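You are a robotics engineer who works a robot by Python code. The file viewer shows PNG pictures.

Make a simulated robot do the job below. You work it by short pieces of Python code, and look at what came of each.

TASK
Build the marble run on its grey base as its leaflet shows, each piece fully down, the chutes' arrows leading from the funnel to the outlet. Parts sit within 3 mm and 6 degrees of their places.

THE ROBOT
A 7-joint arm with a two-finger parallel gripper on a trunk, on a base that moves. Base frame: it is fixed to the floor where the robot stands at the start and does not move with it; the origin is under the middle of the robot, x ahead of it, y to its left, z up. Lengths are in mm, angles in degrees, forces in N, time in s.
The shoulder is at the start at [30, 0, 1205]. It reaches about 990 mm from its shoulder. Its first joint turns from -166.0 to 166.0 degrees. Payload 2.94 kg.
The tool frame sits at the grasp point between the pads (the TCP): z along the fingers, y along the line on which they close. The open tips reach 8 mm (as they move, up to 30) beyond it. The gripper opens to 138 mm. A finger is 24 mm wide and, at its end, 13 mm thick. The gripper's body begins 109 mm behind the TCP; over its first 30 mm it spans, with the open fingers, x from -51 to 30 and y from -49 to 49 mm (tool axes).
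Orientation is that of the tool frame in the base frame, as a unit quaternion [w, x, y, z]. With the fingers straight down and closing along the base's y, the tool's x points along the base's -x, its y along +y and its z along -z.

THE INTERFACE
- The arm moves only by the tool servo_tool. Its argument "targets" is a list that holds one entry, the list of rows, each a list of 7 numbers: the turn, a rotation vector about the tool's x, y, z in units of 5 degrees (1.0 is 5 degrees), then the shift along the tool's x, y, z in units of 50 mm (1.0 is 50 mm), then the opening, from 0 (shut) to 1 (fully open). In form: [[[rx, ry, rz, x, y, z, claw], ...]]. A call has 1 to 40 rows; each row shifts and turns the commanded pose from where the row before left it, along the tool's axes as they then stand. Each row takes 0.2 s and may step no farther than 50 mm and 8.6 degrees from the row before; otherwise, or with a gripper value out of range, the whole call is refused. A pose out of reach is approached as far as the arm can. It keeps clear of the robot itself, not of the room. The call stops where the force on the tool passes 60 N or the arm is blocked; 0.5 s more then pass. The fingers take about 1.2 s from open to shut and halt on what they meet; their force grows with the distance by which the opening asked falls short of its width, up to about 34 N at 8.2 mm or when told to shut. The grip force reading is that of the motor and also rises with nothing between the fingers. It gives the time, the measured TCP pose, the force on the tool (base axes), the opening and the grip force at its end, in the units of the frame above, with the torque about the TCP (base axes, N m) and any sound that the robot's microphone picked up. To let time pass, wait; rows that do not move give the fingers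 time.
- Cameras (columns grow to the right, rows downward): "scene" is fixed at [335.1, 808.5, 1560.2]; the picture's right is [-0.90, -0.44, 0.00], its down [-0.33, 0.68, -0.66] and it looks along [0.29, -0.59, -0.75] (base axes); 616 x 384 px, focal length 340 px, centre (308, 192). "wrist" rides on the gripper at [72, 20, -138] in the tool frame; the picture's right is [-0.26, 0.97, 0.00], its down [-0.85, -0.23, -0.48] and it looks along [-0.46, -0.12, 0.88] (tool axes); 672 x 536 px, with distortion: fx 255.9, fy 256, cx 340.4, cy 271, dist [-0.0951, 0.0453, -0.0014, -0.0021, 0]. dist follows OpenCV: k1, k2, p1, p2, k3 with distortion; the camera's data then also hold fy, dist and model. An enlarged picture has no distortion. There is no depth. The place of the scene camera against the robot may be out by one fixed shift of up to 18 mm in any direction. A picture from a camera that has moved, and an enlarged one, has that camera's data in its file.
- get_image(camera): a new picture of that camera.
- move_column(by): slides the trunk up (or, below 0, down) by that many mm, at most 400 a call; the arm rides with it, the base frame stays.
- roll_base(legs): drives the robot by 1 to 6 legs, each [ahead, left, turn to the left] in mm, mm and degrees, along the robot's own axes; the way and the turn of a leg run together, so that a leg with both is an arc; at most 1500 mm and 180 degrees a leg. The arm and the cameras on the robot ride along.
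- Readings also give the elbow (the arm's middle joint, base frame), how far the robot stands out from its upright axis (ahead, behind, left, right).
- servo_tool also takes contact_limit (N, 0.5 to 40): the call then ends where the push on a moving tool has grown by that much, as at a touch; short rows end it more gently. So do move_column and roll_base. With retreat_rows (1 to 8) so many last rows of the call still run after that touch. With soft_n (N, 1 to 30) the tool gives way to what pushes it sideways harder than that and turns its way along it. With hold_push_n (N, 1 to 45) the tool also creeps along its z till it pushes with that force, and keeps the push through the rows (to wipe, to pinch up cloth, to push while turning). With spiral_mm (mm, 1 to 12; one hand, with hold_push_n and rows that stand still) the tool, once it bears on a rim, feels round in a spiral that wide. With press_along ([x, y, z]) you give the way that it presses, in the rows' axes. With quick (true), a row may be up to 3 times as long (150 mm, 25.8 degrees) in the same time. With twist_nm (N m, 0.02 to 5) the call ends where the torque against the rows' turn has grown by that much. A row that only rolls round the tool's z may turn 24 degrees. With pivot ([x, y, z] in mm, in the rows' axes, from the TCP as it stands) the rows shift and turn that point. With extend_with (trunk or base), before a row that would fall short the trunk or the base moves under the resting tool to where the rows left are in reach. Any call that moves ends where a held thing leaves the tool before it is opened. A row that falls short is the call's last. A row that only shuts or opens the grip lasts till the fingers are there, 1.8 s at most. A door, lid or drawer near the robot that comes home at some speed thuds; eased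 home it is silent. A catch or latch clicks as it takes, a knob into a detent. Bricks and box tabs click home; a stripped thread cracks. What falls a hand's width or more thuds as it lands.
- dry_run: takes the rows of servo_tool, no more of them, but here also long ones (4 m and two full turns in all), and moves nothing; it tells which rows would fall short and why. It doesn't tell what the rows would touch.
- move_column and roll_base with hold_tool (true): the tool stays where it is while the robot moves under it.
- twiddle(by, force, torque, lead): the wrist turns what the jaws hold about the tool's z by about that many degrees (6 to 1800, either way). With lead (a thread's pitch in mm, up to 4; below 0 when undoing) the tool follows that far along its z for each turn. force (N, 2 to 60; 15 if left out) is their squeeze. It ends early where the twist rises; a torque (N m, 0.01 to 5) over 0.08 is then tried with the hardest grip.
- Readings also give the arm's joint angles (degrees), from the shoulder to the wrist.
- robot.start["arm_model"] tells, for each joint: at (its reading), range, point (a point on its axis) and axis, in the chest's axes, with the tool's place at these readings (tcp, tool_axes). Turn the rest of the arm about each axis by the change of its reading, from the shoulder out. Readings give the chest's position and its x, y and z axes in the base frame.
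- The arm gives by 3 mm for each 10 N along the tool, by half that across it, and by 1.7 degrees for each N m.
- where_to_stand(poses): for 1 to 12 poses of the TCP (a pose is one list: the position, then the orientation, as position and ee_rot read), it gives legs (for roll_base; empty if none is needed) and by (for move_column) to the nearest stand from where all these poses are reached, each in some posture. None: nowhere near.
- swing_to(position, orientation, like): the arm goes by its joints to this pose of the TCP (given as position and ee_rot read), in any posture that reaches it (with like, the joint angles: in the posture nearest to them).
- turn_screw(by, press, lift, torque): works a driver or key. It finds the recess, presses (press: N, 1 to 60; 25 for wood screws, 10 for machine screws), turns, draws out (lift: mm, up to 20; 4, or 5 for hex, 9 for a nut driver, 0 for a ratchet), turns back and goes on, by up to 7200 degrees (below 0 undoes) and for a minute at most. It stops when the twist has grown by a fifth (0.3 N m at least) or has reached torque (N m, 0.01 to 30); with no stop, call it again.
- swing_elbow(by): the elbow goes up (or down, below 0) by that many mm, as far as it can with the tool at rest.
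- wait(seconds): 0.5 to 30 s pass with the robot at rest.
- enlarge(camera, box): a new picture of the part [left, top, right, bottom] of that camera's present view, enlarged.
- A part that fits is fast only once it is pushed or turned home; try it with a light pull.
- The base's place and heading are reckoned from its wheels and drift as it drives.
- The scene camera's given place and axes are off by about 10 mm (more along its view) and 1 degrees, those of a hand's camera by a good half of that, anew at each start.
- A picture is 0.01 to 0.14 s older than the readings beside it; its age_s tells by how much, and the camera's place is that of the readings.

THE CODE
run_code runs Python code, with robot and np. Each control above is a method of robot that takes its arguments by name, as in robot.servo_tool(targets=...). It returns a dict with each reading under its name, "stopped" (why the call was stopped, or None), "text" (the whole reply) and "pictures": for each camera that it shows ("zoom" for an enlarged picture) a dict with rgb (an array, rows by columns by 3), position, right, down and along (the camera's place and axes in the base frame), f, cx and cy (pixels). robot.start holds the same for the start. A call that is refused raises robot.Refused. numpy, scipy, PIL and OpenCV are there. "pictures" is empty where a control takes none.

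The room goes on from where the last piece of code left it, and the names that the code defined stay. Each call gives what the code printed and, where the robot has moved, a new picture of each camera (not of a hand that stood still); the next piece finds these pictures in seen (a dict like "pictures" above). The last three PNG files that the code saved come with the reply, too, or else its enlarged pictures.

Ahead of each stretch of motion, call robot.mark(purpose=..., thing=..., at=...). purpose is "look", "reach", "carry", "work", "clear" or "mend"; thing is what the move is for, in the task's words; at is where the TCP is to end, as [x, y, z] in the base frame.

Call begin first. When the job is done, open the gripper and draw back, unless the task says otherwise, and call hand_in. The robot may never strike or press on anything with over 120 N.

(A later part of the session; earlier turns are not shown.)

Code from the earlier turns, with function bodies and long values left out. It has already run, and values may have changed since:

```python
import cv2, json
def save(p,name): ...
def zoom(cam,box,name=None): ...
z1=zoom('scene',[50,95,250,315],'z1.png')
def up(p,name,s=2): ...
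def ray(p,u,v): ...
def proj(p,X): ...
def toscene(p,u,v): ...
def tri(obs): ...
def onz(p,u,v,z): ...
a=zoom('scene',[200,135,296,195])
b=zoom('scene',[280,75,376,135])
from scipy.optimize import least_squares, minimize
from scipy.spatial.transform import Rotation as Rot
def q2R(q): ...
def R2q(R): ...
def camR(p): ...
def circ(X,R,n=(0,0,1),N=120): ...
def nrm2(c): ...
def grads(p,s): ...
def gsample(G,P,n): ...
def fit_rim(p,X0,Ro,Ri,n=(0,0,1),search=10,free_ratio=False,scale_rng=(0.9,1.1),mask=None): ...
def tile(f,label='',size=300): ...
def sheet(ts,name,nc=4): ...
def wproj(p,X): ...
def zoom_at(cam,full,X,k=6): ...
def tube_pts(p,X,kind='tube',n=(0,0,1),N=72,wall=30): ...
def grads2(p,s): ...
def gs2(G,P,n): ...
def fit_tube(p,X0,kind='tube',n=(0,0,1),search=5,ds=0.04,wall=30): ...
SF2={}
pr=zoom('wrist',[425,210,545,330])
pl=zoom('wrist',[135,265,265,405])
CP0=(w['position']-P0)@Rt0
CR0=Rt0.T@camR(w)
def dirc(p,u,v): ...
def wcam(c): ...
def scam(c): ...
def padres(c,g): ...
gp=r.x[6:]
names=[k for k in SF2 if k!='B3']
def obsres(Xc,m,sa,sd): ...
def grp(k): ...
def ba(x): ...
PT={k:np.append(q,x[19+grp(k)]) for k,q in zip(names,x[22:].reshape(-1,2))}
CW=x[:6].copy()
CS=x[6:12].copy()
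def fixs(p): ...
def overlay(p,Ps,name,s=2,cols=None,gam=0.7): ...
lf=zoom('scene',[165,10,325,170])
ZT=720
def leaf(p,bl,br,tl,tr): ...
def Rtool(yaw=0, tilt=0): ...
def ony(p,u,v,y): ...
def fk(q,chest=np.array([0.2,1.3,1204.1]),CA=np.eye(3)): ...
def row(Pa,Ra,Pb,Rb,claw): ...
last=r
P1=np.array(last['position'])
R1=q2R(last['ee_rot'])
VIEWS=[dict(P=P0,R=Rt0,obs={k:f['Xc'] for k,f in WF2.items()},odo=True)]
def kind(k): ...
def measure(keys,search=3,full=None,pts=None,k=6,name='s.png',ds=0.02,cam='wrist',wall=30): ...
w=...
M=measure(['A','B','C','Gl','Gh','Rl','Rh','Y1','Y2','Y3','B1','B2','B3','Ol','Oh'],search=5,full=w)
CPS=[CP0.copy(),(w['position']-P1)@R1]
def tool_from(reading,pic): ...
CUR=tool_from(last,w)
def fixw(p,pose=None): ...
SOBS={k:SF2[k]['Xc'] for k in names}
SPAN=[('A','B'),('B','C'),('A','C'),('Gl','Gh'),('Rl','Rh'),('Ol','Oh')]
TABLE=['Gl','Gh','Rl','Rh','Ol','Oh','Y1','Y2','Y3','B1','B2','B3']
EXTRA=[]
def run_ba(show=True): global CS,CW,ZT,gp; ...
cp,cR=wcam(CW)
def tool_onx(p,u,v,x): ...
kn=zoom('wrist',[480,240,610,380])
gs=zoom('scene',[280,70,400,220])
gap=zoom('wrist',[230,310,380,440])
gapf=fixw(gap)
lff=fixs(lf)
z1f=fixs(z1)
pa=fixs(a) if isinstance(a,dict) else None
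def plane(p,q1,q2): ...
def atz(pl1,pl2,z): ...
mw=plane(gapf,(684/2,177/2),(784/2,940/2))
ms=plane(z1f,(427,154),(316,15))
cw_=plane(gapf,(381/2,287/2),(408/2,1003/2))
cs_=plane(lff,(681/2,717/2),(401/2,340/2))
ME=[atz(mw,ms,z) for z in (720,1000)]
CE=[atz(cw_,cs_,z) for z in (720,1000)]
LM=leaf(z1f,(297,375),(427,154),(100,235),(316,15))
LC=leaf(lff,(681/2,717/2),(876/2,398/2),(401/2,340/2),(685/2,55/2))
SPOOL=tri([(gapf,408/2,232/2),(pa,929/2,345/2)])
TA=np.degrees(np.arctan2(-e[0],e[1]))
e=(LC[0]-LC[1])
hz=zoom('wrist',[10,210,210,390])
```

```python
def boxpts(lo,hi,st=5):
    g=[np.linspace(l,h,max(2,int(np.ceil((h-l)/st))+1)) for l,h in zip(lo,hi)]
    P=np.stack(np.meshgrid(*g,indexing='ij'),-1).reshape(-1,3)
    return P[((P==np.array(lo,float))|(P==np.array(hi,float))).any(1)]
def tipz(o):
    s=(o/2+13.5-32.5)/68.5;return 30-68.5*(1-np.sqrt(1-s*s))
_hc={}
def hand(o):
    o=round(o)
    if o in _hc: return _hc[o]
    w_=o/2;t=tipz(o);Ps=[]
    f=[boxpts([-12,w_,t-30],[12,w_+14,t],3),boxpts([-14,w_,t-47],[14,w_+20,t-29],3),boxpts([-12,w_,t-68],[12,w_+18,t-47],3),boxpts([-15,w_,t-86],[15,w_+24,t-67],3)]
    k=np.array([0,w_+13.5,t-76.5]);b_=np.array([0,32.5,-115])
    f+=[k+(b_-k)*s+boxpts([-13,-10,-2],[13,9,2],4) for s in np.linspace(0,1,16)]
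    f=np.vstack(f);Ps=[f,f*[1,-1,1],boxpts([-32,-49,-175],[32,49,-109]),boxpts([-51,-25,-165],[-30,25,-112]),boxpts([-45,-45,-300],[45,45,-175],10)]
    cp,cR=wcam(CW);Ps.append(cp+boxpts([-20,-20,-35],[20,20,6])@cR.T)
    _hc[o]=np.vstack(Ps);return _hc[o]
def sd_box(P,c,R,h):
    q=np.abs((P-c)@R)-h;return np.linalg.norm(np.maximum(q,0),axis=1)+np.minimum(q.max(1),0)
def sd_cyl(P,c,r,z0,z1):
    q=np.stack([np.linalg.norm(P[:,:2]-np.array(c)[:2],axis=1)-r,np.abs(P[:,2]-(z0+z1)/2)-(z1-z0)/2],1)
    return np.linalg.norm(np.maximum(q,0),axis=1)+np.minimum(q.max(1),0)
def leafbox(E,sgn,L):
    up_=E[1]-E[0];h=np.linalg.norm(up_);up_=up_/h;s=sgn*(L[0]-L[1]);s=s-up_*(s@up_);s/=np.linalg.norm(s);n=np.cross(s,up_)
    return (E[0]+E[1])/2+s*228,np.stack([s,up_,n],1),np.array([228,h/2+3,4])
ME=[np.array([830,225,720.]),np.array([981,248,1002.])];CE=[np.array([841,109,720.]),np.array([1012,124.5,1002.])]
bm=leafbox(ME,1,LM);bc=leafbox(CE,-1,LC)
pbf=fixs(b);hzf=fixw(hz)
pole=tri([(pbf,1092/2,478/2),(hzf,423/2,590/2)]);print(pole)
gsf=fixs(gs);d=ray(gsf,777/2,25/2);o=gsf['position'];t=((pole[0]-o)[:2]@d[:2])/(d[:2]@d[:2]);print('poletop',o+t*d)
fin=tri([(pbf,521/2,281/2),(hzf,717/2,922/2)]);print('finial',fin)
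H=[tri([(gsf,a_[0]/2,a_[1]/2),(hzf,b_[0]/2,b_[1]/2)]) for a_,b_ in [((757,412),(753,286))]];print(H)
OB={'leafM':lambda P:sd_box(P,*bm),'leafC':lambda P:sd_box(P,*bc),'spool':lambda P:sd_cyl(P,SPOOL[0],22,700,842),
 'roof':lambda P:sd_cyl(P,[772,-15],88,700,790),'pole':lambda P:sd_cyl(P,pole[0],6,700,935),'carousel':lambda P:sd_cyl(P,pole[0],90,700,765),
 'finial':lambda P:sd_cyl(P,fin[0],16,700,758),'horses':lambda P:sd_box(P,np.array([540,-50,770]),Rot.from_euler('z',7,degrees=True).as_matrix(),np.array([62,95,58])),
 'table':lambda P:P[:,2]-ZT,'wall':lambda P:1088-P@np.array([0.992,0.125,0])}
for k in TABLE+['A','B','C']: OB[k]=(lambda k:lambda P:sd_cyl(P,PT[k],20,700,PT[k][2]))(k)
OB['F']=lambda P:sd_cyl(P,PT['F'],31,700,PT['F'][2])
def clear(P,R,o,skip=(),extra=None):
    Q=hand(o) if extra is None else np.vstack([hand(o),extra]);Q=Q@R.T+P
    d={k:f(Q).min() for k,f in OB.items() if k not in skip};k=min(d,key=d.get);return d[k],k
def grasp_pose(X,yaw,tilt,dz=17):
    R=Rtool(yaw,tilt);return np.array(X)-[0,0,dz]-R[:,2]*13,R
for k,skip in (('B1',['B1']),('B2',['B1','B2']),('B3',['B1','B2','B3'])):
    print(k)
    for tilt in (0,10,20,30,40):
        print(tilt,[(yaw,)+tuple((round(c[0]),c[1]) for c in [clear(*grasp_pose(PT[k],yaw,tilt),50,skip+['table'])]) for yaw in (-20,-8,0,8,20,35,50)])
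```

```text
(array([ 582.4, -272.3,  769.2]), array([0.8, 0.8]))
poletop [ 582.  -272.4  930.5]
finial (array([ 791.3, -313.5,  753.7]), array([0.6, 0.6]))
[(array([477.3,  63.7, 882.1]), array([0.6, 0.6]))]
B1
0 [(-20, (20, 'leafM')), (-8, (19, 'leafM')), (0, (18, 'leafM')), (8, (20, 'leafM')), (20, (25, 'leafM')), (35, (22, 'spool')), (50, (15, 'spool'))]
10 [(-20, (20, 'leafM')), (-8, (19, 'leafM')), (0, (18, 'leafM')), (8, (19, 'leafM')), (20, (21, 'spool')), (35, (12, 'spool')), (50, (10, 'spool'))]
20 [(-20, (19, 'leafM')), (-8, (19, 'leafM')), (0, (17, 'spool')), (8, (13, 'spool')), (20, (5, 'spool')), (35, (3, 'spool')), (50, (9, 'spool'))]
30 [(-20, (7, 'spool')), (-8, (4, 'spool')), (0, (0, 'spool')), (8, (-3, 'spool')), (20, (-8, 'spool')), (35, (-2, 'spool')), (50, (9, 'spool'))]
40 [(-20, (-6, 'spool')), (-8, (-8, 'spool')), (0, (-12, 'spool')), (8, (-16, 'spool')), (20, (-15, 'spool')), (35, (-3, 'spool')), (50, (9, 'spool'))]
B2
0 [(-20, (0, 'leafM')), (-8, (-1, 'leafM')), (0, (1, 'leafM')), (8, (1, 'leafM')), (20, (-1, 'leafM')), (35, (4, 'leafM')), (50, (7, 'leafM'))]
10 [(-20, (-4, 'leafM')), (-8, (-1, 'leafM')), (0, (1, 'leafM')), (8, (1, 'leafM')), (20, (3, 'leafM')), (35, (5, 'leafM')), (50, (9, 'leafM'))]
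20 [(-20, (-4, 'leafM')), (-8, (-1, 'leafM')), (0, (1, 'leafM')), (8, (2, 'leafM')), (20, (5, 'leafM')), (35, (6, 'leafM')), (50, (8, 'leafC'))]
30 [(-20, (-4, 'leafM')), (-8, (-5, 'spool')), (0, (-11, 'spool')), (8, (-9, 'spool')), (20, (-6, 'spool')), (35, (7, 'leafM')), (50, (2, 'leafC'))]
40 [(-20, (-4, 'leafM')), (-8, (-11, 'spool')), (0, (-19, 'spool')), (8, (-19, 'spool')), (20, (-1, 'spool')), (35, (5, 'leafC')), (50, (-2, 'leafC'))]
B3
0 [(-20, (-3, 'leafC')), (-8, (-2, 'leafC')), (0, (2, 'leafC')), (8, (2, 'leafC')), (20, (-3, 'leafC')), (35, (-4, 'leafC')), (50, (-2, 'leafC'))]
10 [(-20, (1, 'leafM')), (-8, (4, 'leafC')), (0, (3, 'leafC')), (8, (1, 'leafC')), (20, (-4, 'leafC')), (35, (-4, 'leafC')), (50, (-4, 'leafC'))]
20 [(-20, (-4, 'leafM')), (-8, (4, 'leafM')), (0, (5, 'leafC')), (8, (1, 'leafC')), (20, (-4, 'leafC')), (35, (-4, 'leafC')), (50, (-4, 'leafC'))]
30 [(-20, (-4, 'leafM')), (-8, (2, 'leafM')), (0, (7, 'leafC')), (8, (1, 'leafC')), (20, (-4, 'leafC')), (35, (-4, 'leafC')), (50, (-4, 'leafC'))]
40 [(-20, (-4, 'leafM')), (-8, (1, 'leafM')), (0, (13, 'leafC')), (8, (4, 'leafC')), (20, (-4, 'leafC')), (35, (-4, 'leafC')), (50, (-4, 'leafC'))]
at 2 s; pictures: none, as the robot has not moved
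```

```python
print('blue horse pole',onz(gsf,757/2,412/2,824),onz(hzf,753/2,286/2,824),'yellow',onz(hzf,948/2,492/2,824),'tail',onz(hzf,950/2,180/2,790))
def vR(v): return Rtool(v[3],v[4])@Rot.from_euler('x',v[6] if len(v)>6 else 0,degrees=True).as_matrix()
CMD=np.array([*CUR[0],0.06,0,138.2,0])   # x y z yaw tilt opening roll
def V(P,yaw,tilt,o,roll=0): return np.array([*P,yaw,tilt,o,roll],float)
def metric(d,vmax,wmax): return np.maximum(np.linalg.norm(d[...,:3],axis=-1)/vmax,np.linalg.norm(d[...,[3,4,6]],axis=-1)/wmax)
def plan(wps,start=None,vmax=44,wmax=7.8,rad=0.45,ease=1.5,nmin=1):
    W=[CMD.copy() if start is None else start]+[np.array(x,float) for x in wps];D=[W[0]]
    for i in range(1,len(W)-1):
        la,lb=metric(W[i]-W[i-1],vmax,wmax),metric(W[i+1]-W[i],vmax,wmax);c=min(2.0,rad*la*(2 if i==1 else 1),rad*lb*(2 if i==len(W)-2 else 1))
        a_=W[i]+(W[i-1]-W[i])*c/la;b_=W[i]+(W[i+1]-W[i])*c/lb
        D+=[(1-t)**2*a_+2*t*(1-t)*W[i]+t*t*b_ for t in np.linspace(0,1,15)]
    D=np.array(D+[W[-1]]);s=np.append(0,np.cumsum(metric(np.diff(D,axis=0),vmax,wmax)+1e-6));S=s[-1]
    e=min(ease,max(S,0.3));n=max(nmin,int(np.ceil(S+e)));T=n;e=min(ease,T/2);t=np.arange(1,n+1.);vv=S/(T-e)
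    ss=np.where(t<e,vv*t*t/(2*e),np.where(t>T-e,S-vv*(T-t)**2/(2*e),vv*(t-e/2)))
    return np.stack([np.interp(ss,s,D[:,j]) for j in range(7)],1)
def claw_of(o): return float(np.clip(o/138.2,0,1))
def rows_of(path,start=None):
    prev=CMD if start is None else start;rows=[]
    for v in path:
        rows.append([float(x) for x in row(prev[:3],vR(prev),v[:3],vR(v),claw_of(v[5]))]);prev=v
    return rows
def check(path,skip=(),extra=None,start=None,omin=0,verbose=True):
    Pp=np.vstack([CMD if start is None else start,path]);out=[]
    for a_,b_ in zip(Pp[:-1],Pp[1:]):
        c=min(clear(v[:3],vR(v),max(v[5],omin),skip,extra) for v in (a_+(b_-a_)*t for t in (0.33,0.66,1)));out.append((round(c[0]),c[1]))
    if verbose: print(len(path),'rows; clearance',out)
    return min(out)
LOG=[]
def brief(r):
    print('t',r['time_s'],'stop:',r['stopped'],'pos',r['position'],'cmd',CMD.round(1).tolist(),'F',r['wrist_force'],'M',r['moment'],'open',r['opening'],'grip',r['grip_force'],'q',r['joint angles'],'chest',r['chest position'])
    known=('time_s','position','ee_rot','wrist_force','moment','opening','grip_force','joint angles','elbow','trunk travel','robot x','stands out','chest')
    ex=[l for l in r['text'].split('\n') if not l.startswith(known)]
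    if ex: print(ex)
def go(path,**kw):
    global CMD,last
    r=robot.servo_tool(targets=[rows_of(path)],**kw);last=r;CMD=np.array(path[-1]).copy();LOG.append((CMD.copy(),{k:v for k,v in r.items() if k!='pictures'}));brief(r);return r
def yawtilt(R):
    y=R[:,1];yaw=np.degrees(np.arctan2(-y[0],y[1]));yaw+=360*np.round((CMD[3]-yaw)/360);M_=Rtool(yaw,0).T@R
    return yaw,np.degrees(np.arctan2(-M_[0,2],M_[2,2])),np.degrees(np.arcsin(M_[2,1]))
def look():
    global CUR,w
    w=robot.get_image(camera='wrist')['pictures']['wrist'];Rt=camR(w)@CR0.T
    CPS.append((w['position']-np.array(last['position']))@Rt);CUR=tool_from(last,w)
    print('tool',CUR[0],'-cmd',CUR[0]-CMD[:3],np.round(yawtilt(Rt),2).tolist(),'cp',CPS[-1]);return w
print(yawtilt(vR(V([0,0,0],20,30,0,1))))
Pg,Rg=grasp_pose(PT['B1'],15,0)
pre=V(Pg+[0,0,60],15,0,58)
path=plan([V([760,200,960],13,0,58),pre]);check(path);print(path)
print(robot.dry_run(targets=[rows_of(path)])['text'])
```

```text
blue horse pole [489.7  -1.8 824. ] [490.4   3.  824. ] yellow [574.8  15.2 824. ] tail [481.8  55.5 790. ]
(np.float64(19.499961919922622), np.float64(30.00661347864561), np.float64(0.8660144108873873))
14 rows; clearance [(311, 'C'), (293, 'C'), (273, 'spool'), (235, 'spool'), (200, 'spool'), (168, 'spool'), (141, 'spool'), (121, 'spool'), (101, 'spool'), (75, 'spool'), (45, 'spool'), (25, 'spool'), (28, 'spool'), (28, 'B1')]
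[[ 484.9  405.2 1097.8    0.5    0.   135.3    0. ]
 [ 513.2  384.1 1083.6    1.8    0.   127.4    0. ]
 [ 544.   361.1 1068.1    3.2    0.   118.7    0. ]
 [ 574.9  338.1 1052.7    4.6    0.   110.     0. ]
 [ 605.7  315.  1037.2    6.     0.   101.3    0. ]
 [ 636.6  292.  1021.8    7.4    0.    92.7    0. ]
 [ 667.5  269.  1006.3    8.8    0.    84.     0. ]
 [ 698.3  246.   990.8   10.2    0.    75.4    0. ]
 [ 728.   224.5  971.5   11.5    0.    67.7    0. ]
 [ 754.8  206.1  945.8   12.7    0.    62.2    0. ]
 [ 777.7  191.6  914.5   13.6    0.    58.9    0. ]
 [ 796.3  181.2  879.    14.3    0.    58.     0. ]
 [ 811.5  173.3  845.    14.8    0.    58.     0. ]
 [ 817.   170.5  832.6   15.     0.    58.     0. ]]
every row is in reach
at 2 s; pictures: scene, wrist
```

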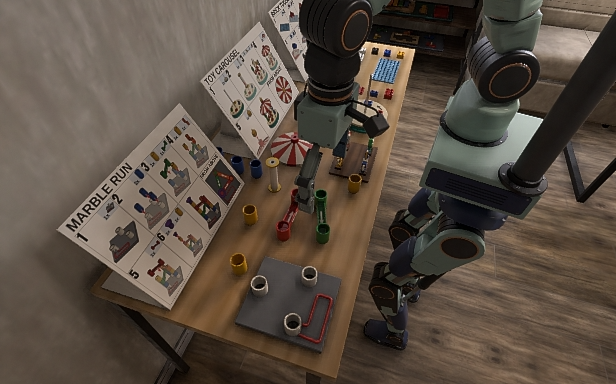

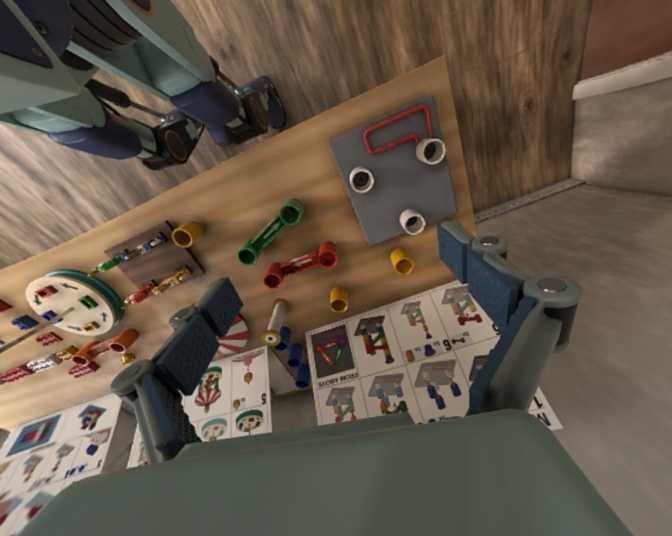

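```python
def yawtilt(R):
    r=least_squares(lambda x:Rot.from_matrix(vR([0,0,0,x[0],x[1],0,x[2]]).T@R).as_rotvec(),[CMD[3],CMD[4],0]);return r.x
path=plan([V([795,180,955],14,0,58),pre]);check(path)
robot.mark(purpose="reach",thing="first blue tube",at=Pg.round().tolist())
go(path);look()
M=measure(['B1','B2','B3','Y2'],search=6,full=w,ds=0.04)
```

```text
14 rows; clearance [(312, 'C'), (294, 'C'), (272, 'spool'), (234, 'spool'), (199, 'spool'), (168, 'spool'), (144, 'spool'), (126, 'spool'), (109, 'spool'), (87, 'spool'), (57, 'spool'), (35, 'spool'), (34, 'spool'), (28, 'B1')]
t 5.4 stop: None pos [815.3, 170.3, 832.2] cmd [817.0, 170.5, 832.6, 15.0, 0.0, 58.0, 0.0] F [-0.9, -0.7, 0.2] M [-0.01, -0.04, 0.0] open 57.9 grip 0.1 q [4.0, 63.0, 21.6, 79.7, -28.5, 42.6, 13.2] chest [214.8, 71.4, 1204.3]
["joints allow a turn about the tool's z of: [210.0, -200.0]"]
tool [815.4 169.8 832.1] -cmd [-1.6 -0.6 -0.5] [14.75, 0.14, -0.26] cp [  72.9   18.8 -138.6]
B1 [825.5 172.  770.7] d [ 8.5  1.5 -6. ] score 0.09
B2 [889.4 177.2 770.4] d [ 6.3 -4.9 -6.2] score 0.14
B3 [967.5 173.4 783.6] d [-2.3  0.1  7. ] score 0.19
Y2 [738.9 359.8 771. ] d [ 5.8 14.1 -5.6] score 0.10
at 5 s; pictures: scene, wrist, s.png
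```

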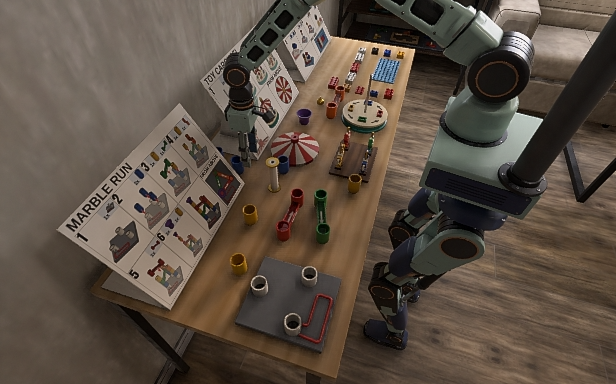

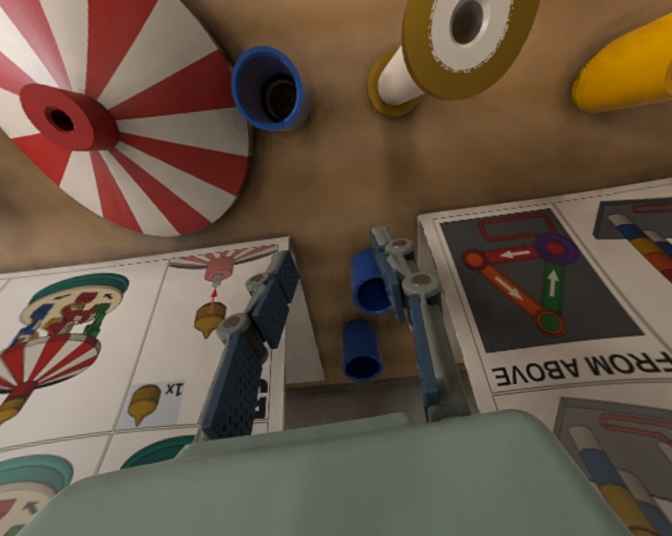

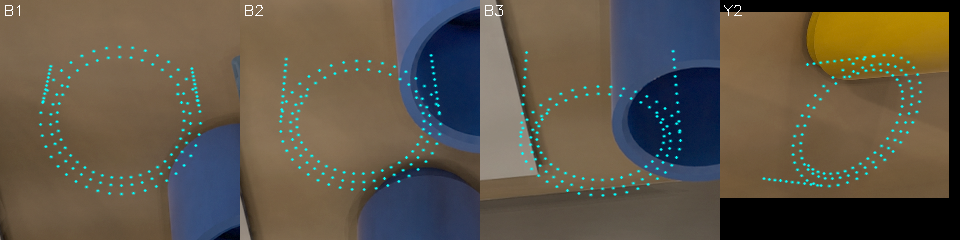

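```python
print(last['text'])
s1=zoom('scene',[205,120,325,195]);s1f=fixs(s1)
Hd=hand(58)@CUR[1].T+CUR[0]
overlay(s1f,[np.vstack([circ(PT[k],20,N=40) for k in ('B1','B2','B3')]+[circ(SPOOL[0],20,N=40)]),Hd[::9]],'o1.png')
wf=fixw(w)
overlay(wf,[np.vstack([circ(PT[k],20,N=40) for k in ('B1','B2','B3','Y2')]+[circ(SPOOL[0],20,N=40)]),np.vstack([np.linspace(*ME,60)[:25],np.linspace(*CE,60)[:25]]),np.array([[x,y,z] for x in(-11.5,11.5) for y in (-29,29) for z in (29.5,-4.5)])@CUR[1].T+CUR[0]],'o2.png')
s2=zoom('scene',[330,130,616,370]);up(s2,'s2.png')
```

```text
time_s: 5.4
position: [815.3, 170.3, 832.2]
ee_rot: [0.0, -0.128, 0.992, 0.002]
wrist_force: [-0.9, -0.7, 0.2]
moment: [-0.01, -0.04, 0.0]
opening: 57.9
grip_force: 0.1
joint angles: [4.0, 63.0, 21.6, 79.7, -28.5, 42.6, 13.2]
elbow: [579.4, 57.8, 1342.6]
joints allow a turn about the tool's z of: [210.0, -200.0]
trunk travel left (down, up): [-425.0, 29.0]
robot x, y, heading: [213.5, 70.4, -0.1]
stands out: [656.0, 283.0, 283.0, 283.0]
chest position: [214.8, 71.4, 1204.3]
chest axes: [[1.0, 0.0001, 0.0001], [-0.0001, 1.0, 0.0], [-0.0001, 0.0, 1.0]]
at 5 s; pictures: o1.png, o2.png, s2.png
```

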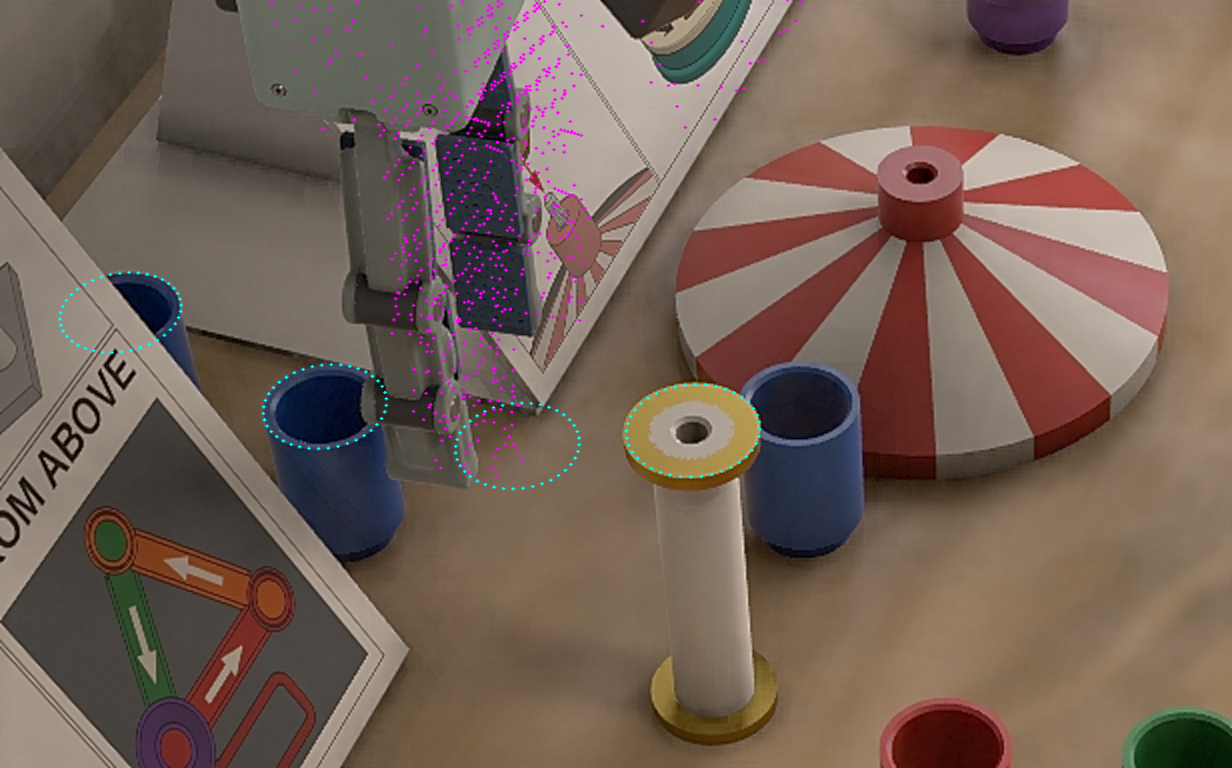

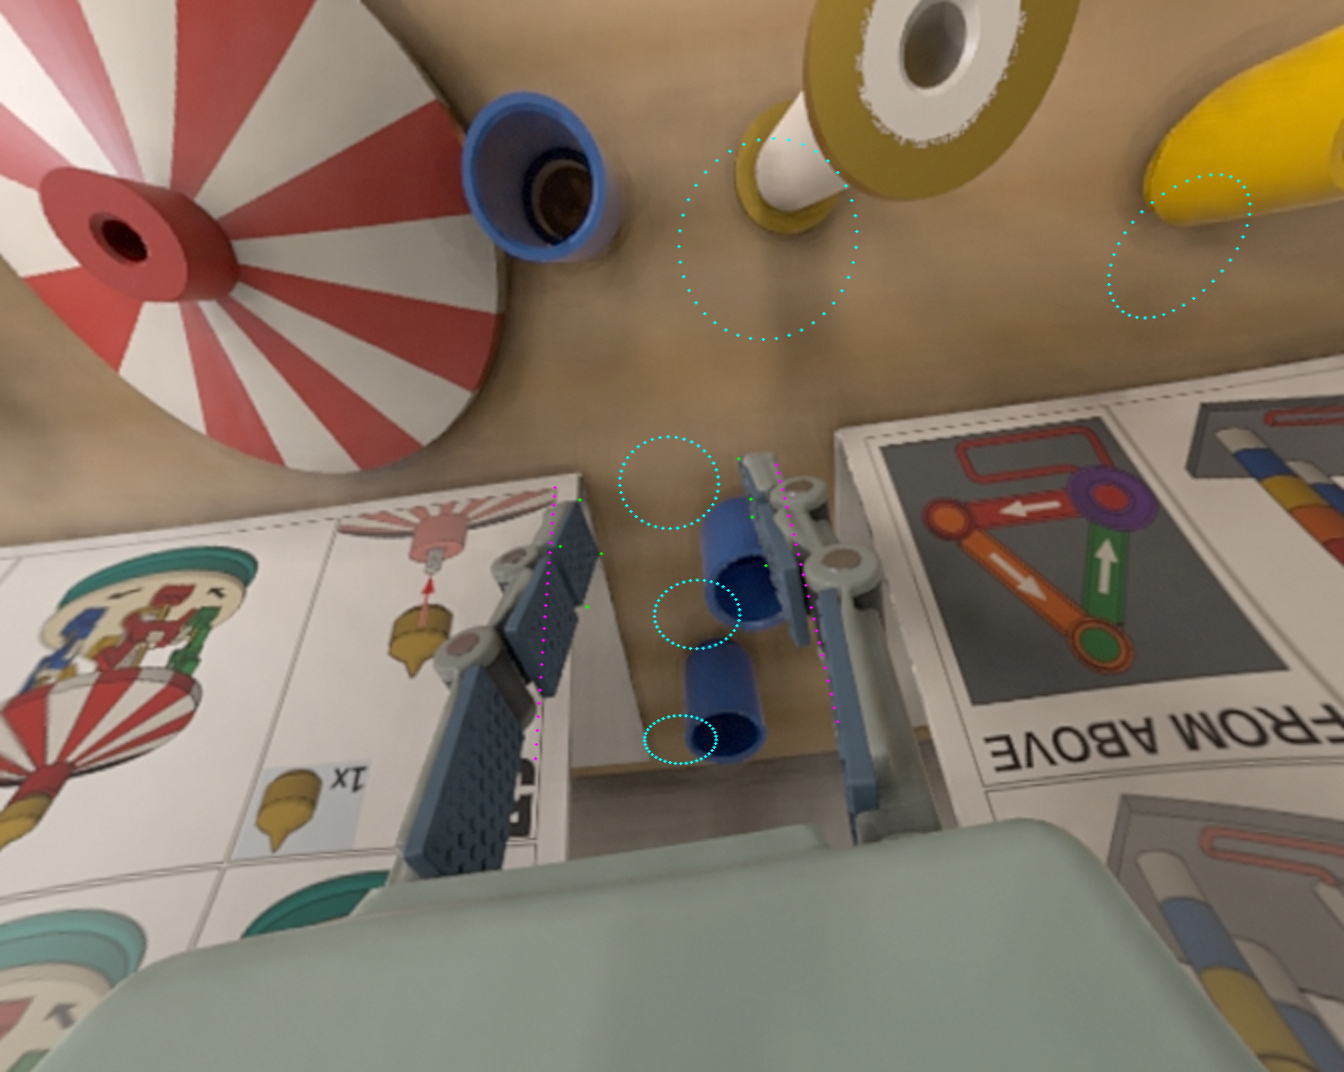

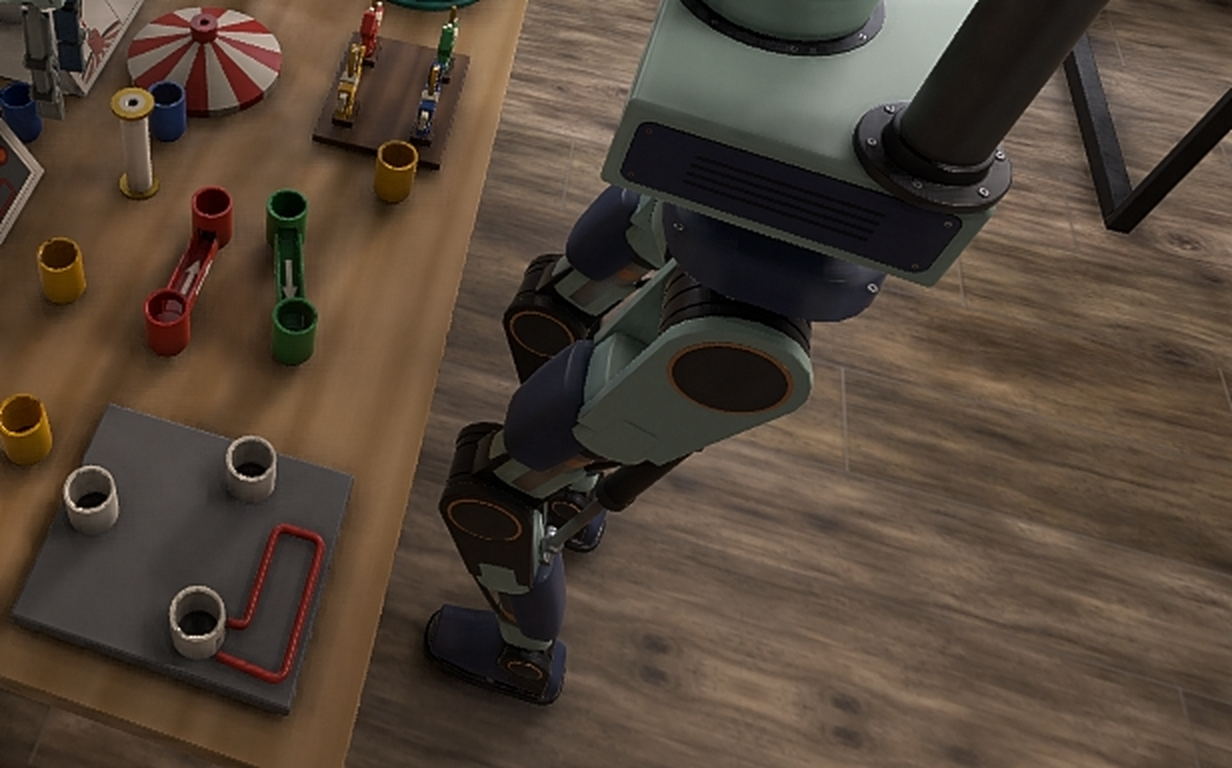

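```python
w2=w;CUR2=CUR
wf=fixw(w)
def und(p,u,v):
    K=np.array([[p['f'],0,p['cx']],[0,p['fy'],p['cy']],[0,0,1]])
    x=cv2.undistortPointsIter(np.array([[[u,v]]],float),K,np.array(p['dist'],float),None,None,(3,50,1e-9)).ravel();return x
def rayw(p,u,v):
    x=und(p,u,v);d=camR(p)@np.append(x,1);return d/np.linalg.norm(d)
def onzw(p,u,v,z):
    d=rayw(p,u,v);o=p['position'];return o+d*(z-o[2])/d[2]
def tri2(rs):
    A=np.zeros((3,3));b_=np.zeros(3)
    for o,d in rs:
        M_=np.eye(3)-np.outer(d,d);A+=M_;b_+=M_@o
    X=np.linalg.solve(A,b_);return X,[round(np.linalg.norm(np.cross(X-o,d)),1) for o,d in rs]
o1=gapf['position']
for nm,a_,b_ in [('spool',(408,232),(467,22)),('B2',(595,425),(377,296)),('B3',(657,596),(363,367)),('Mcorner',(684,177),(418,215))]:
    print(nm,tri2([(o1,ray(gapf,a_[0]/2,a_[1]/2)),(wf['position'],rayw(wf,*b_))]))
za=zoom('wrist',[205,25,335,150]);up(za,'za.png')
zb=zoom('wrist',[275,205,455,395]);up(zb,'zb.png')
zc=zoom('wrist',[390,0,550,128]);up(zc,'zc.png')
```

```text
spool (array([708.3, 213.7, 870.7]), [np.float64(0.0), np.float64(0.0)])
B2 (array([846. , 202.3, 812.2]), [np.float64(0.1), np.float64(0.1)])
B3 (array([924. , 194.7, 813. ]), [np.float64(0.7), np.float64(0.7)])
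Mcorner (array([799.4, 240.9, 762.8]), [np.float64(0.2), np.float64(0.2)])
at 5 s; pictures: za.png, zb.png, zc.png
```

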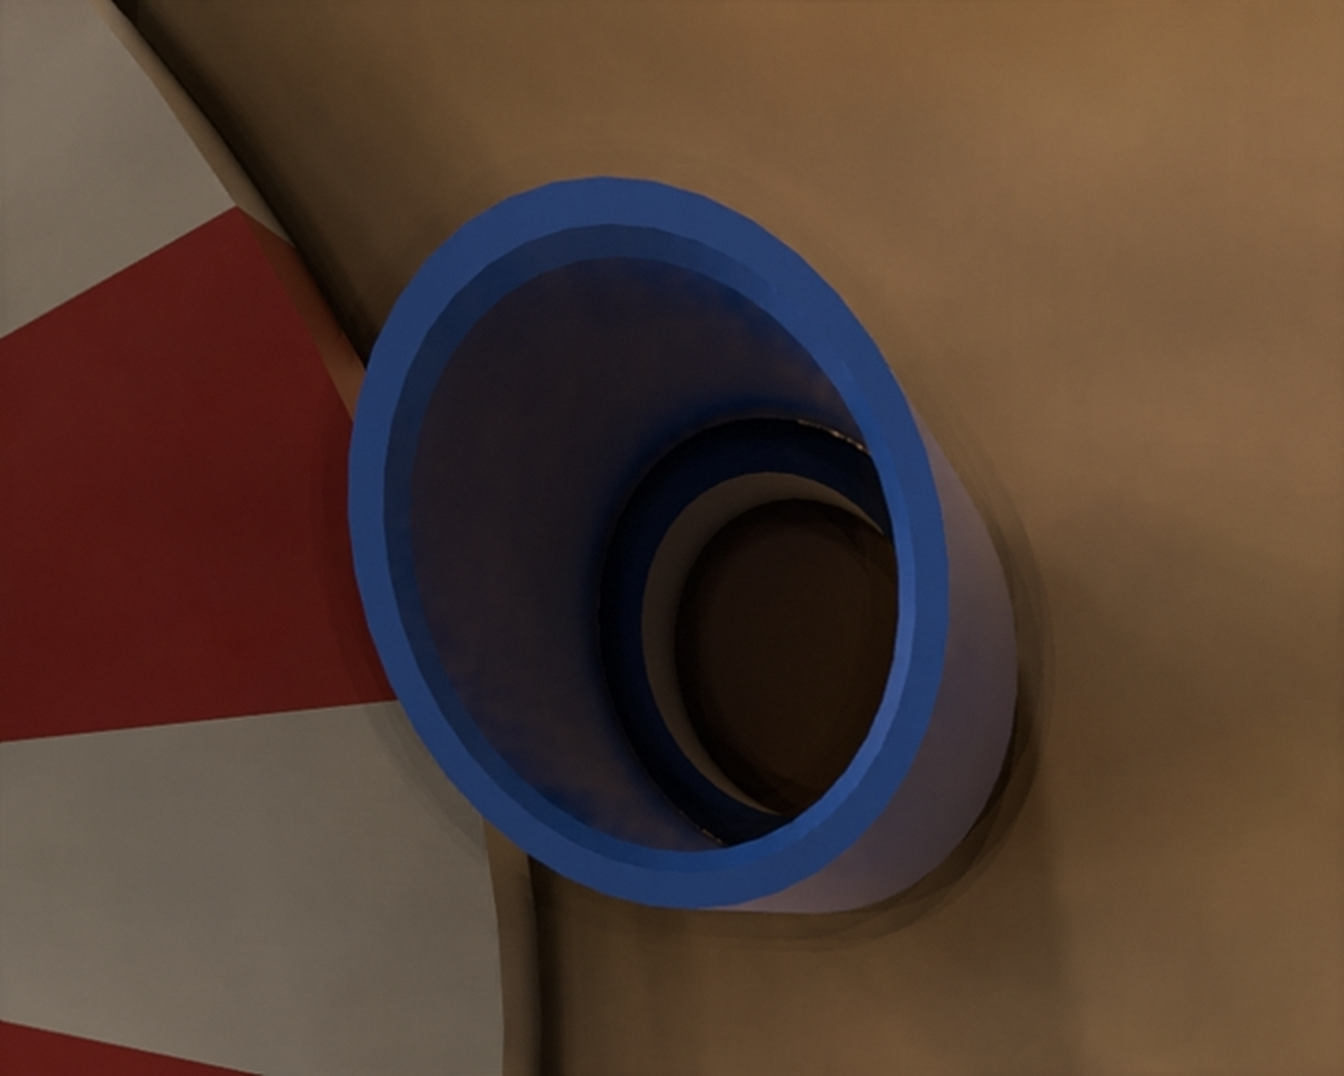

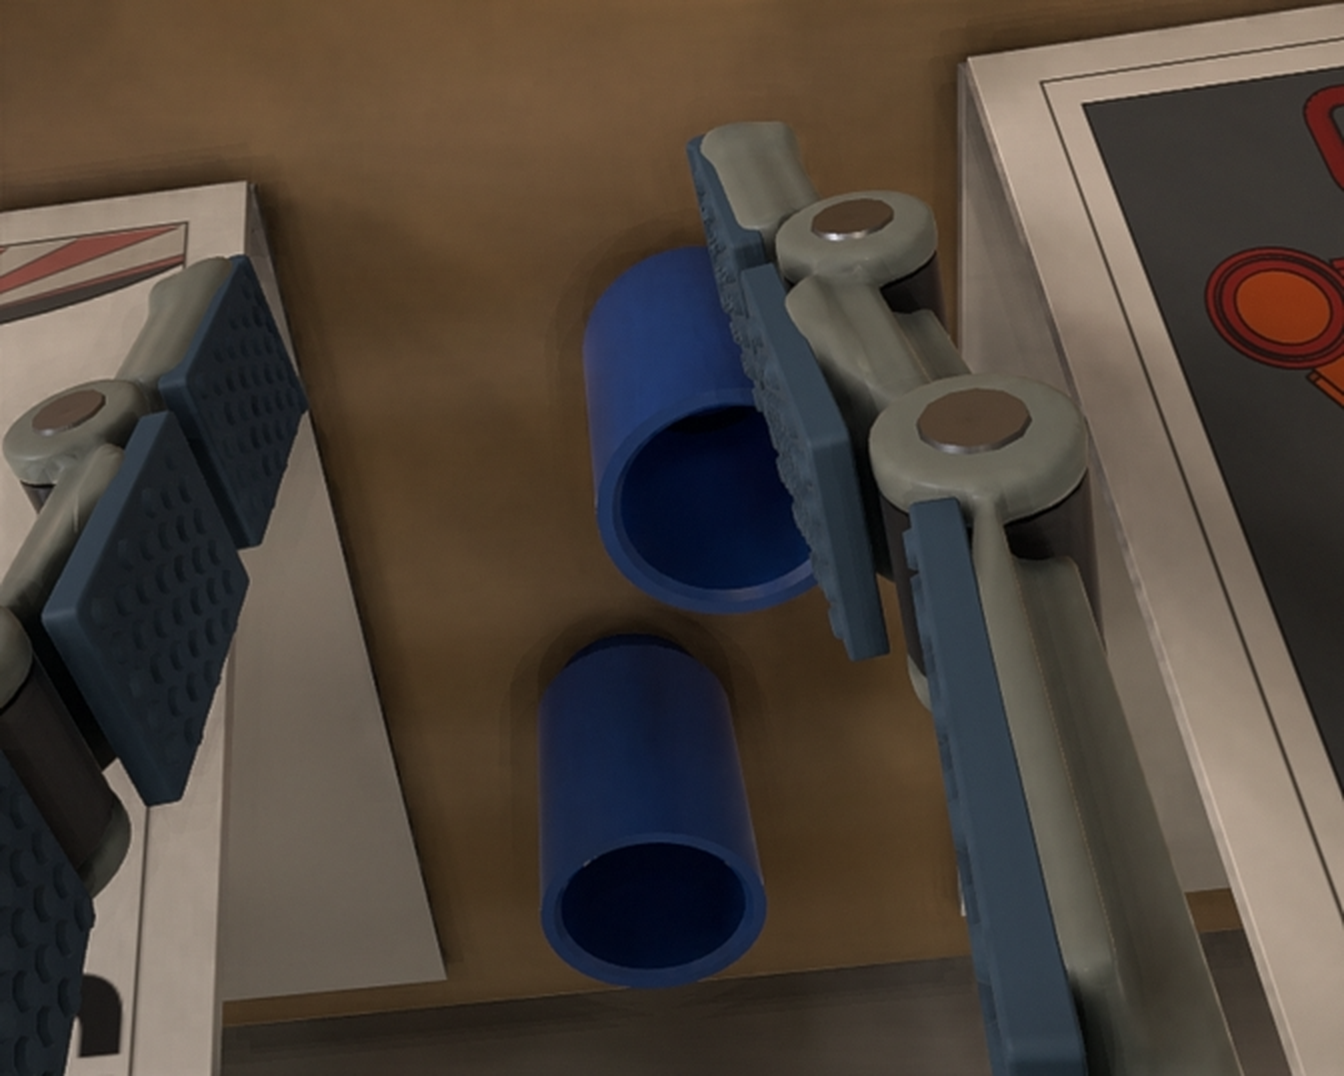

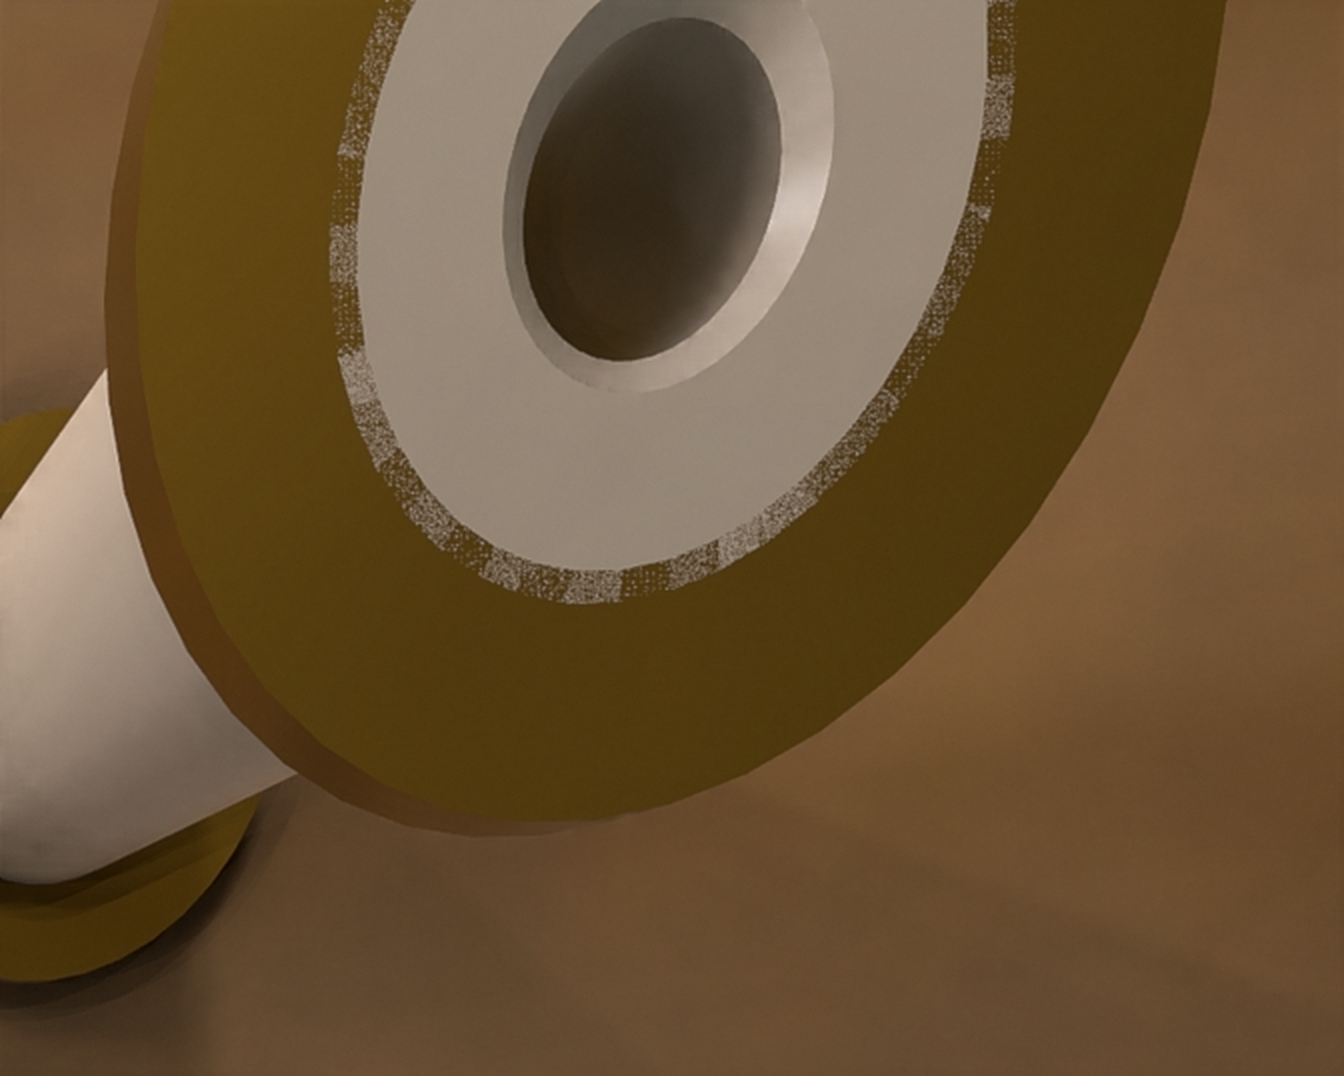

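```python
SCL=0.925
o1=gapf['position']
for k in PT: PT[k]=o1+(PT[k]-o1)*0.923
for v in VIEWS:
    for k in v['obs']: v['obs'][k]=v['obs'][k]*SCL
for k in SOBS: SOBS[k]=SOBS[k]*SCL
VIEWS[0]['d']=np.zeros(6)
# rim profile from the close view
zaf=fixw(za);Xg=onz(zaf,648/2,542/2,812.5)
def ringfit(p,Xg,Ro,Ri):
    return fit_rim(p,Xg,Ro,Ri,search=1.5,free_ratio=True,scale_rng=(0.96,1.04))
f=ringfit(zaf,Xg,18.5,16.2);print(f['X'],f['s']*18.5,f['si']*16.2,f['rms'])
X=f['X'];s=f['s']
overlay(zaf,[circ(X,18.5*s,N=60),circ(X,f['si']*16.2,N=60),circ(X-[0,0,1.2],15*s,N=60),circ(X-[0,0,46],15*s,N=60),circ(X-[0,0,46],11.5*s,N=60),circ(X-[0,0,53],11.5*s,N=60),circ(X-[0,0,46],18.5*s,N=60)],'o1.png')
```

```text
[717.4 138.6 813.3] 18.41587048508516 16.311289156361006 0.05157433685028003
at 5 s; pictures: o1.png
```

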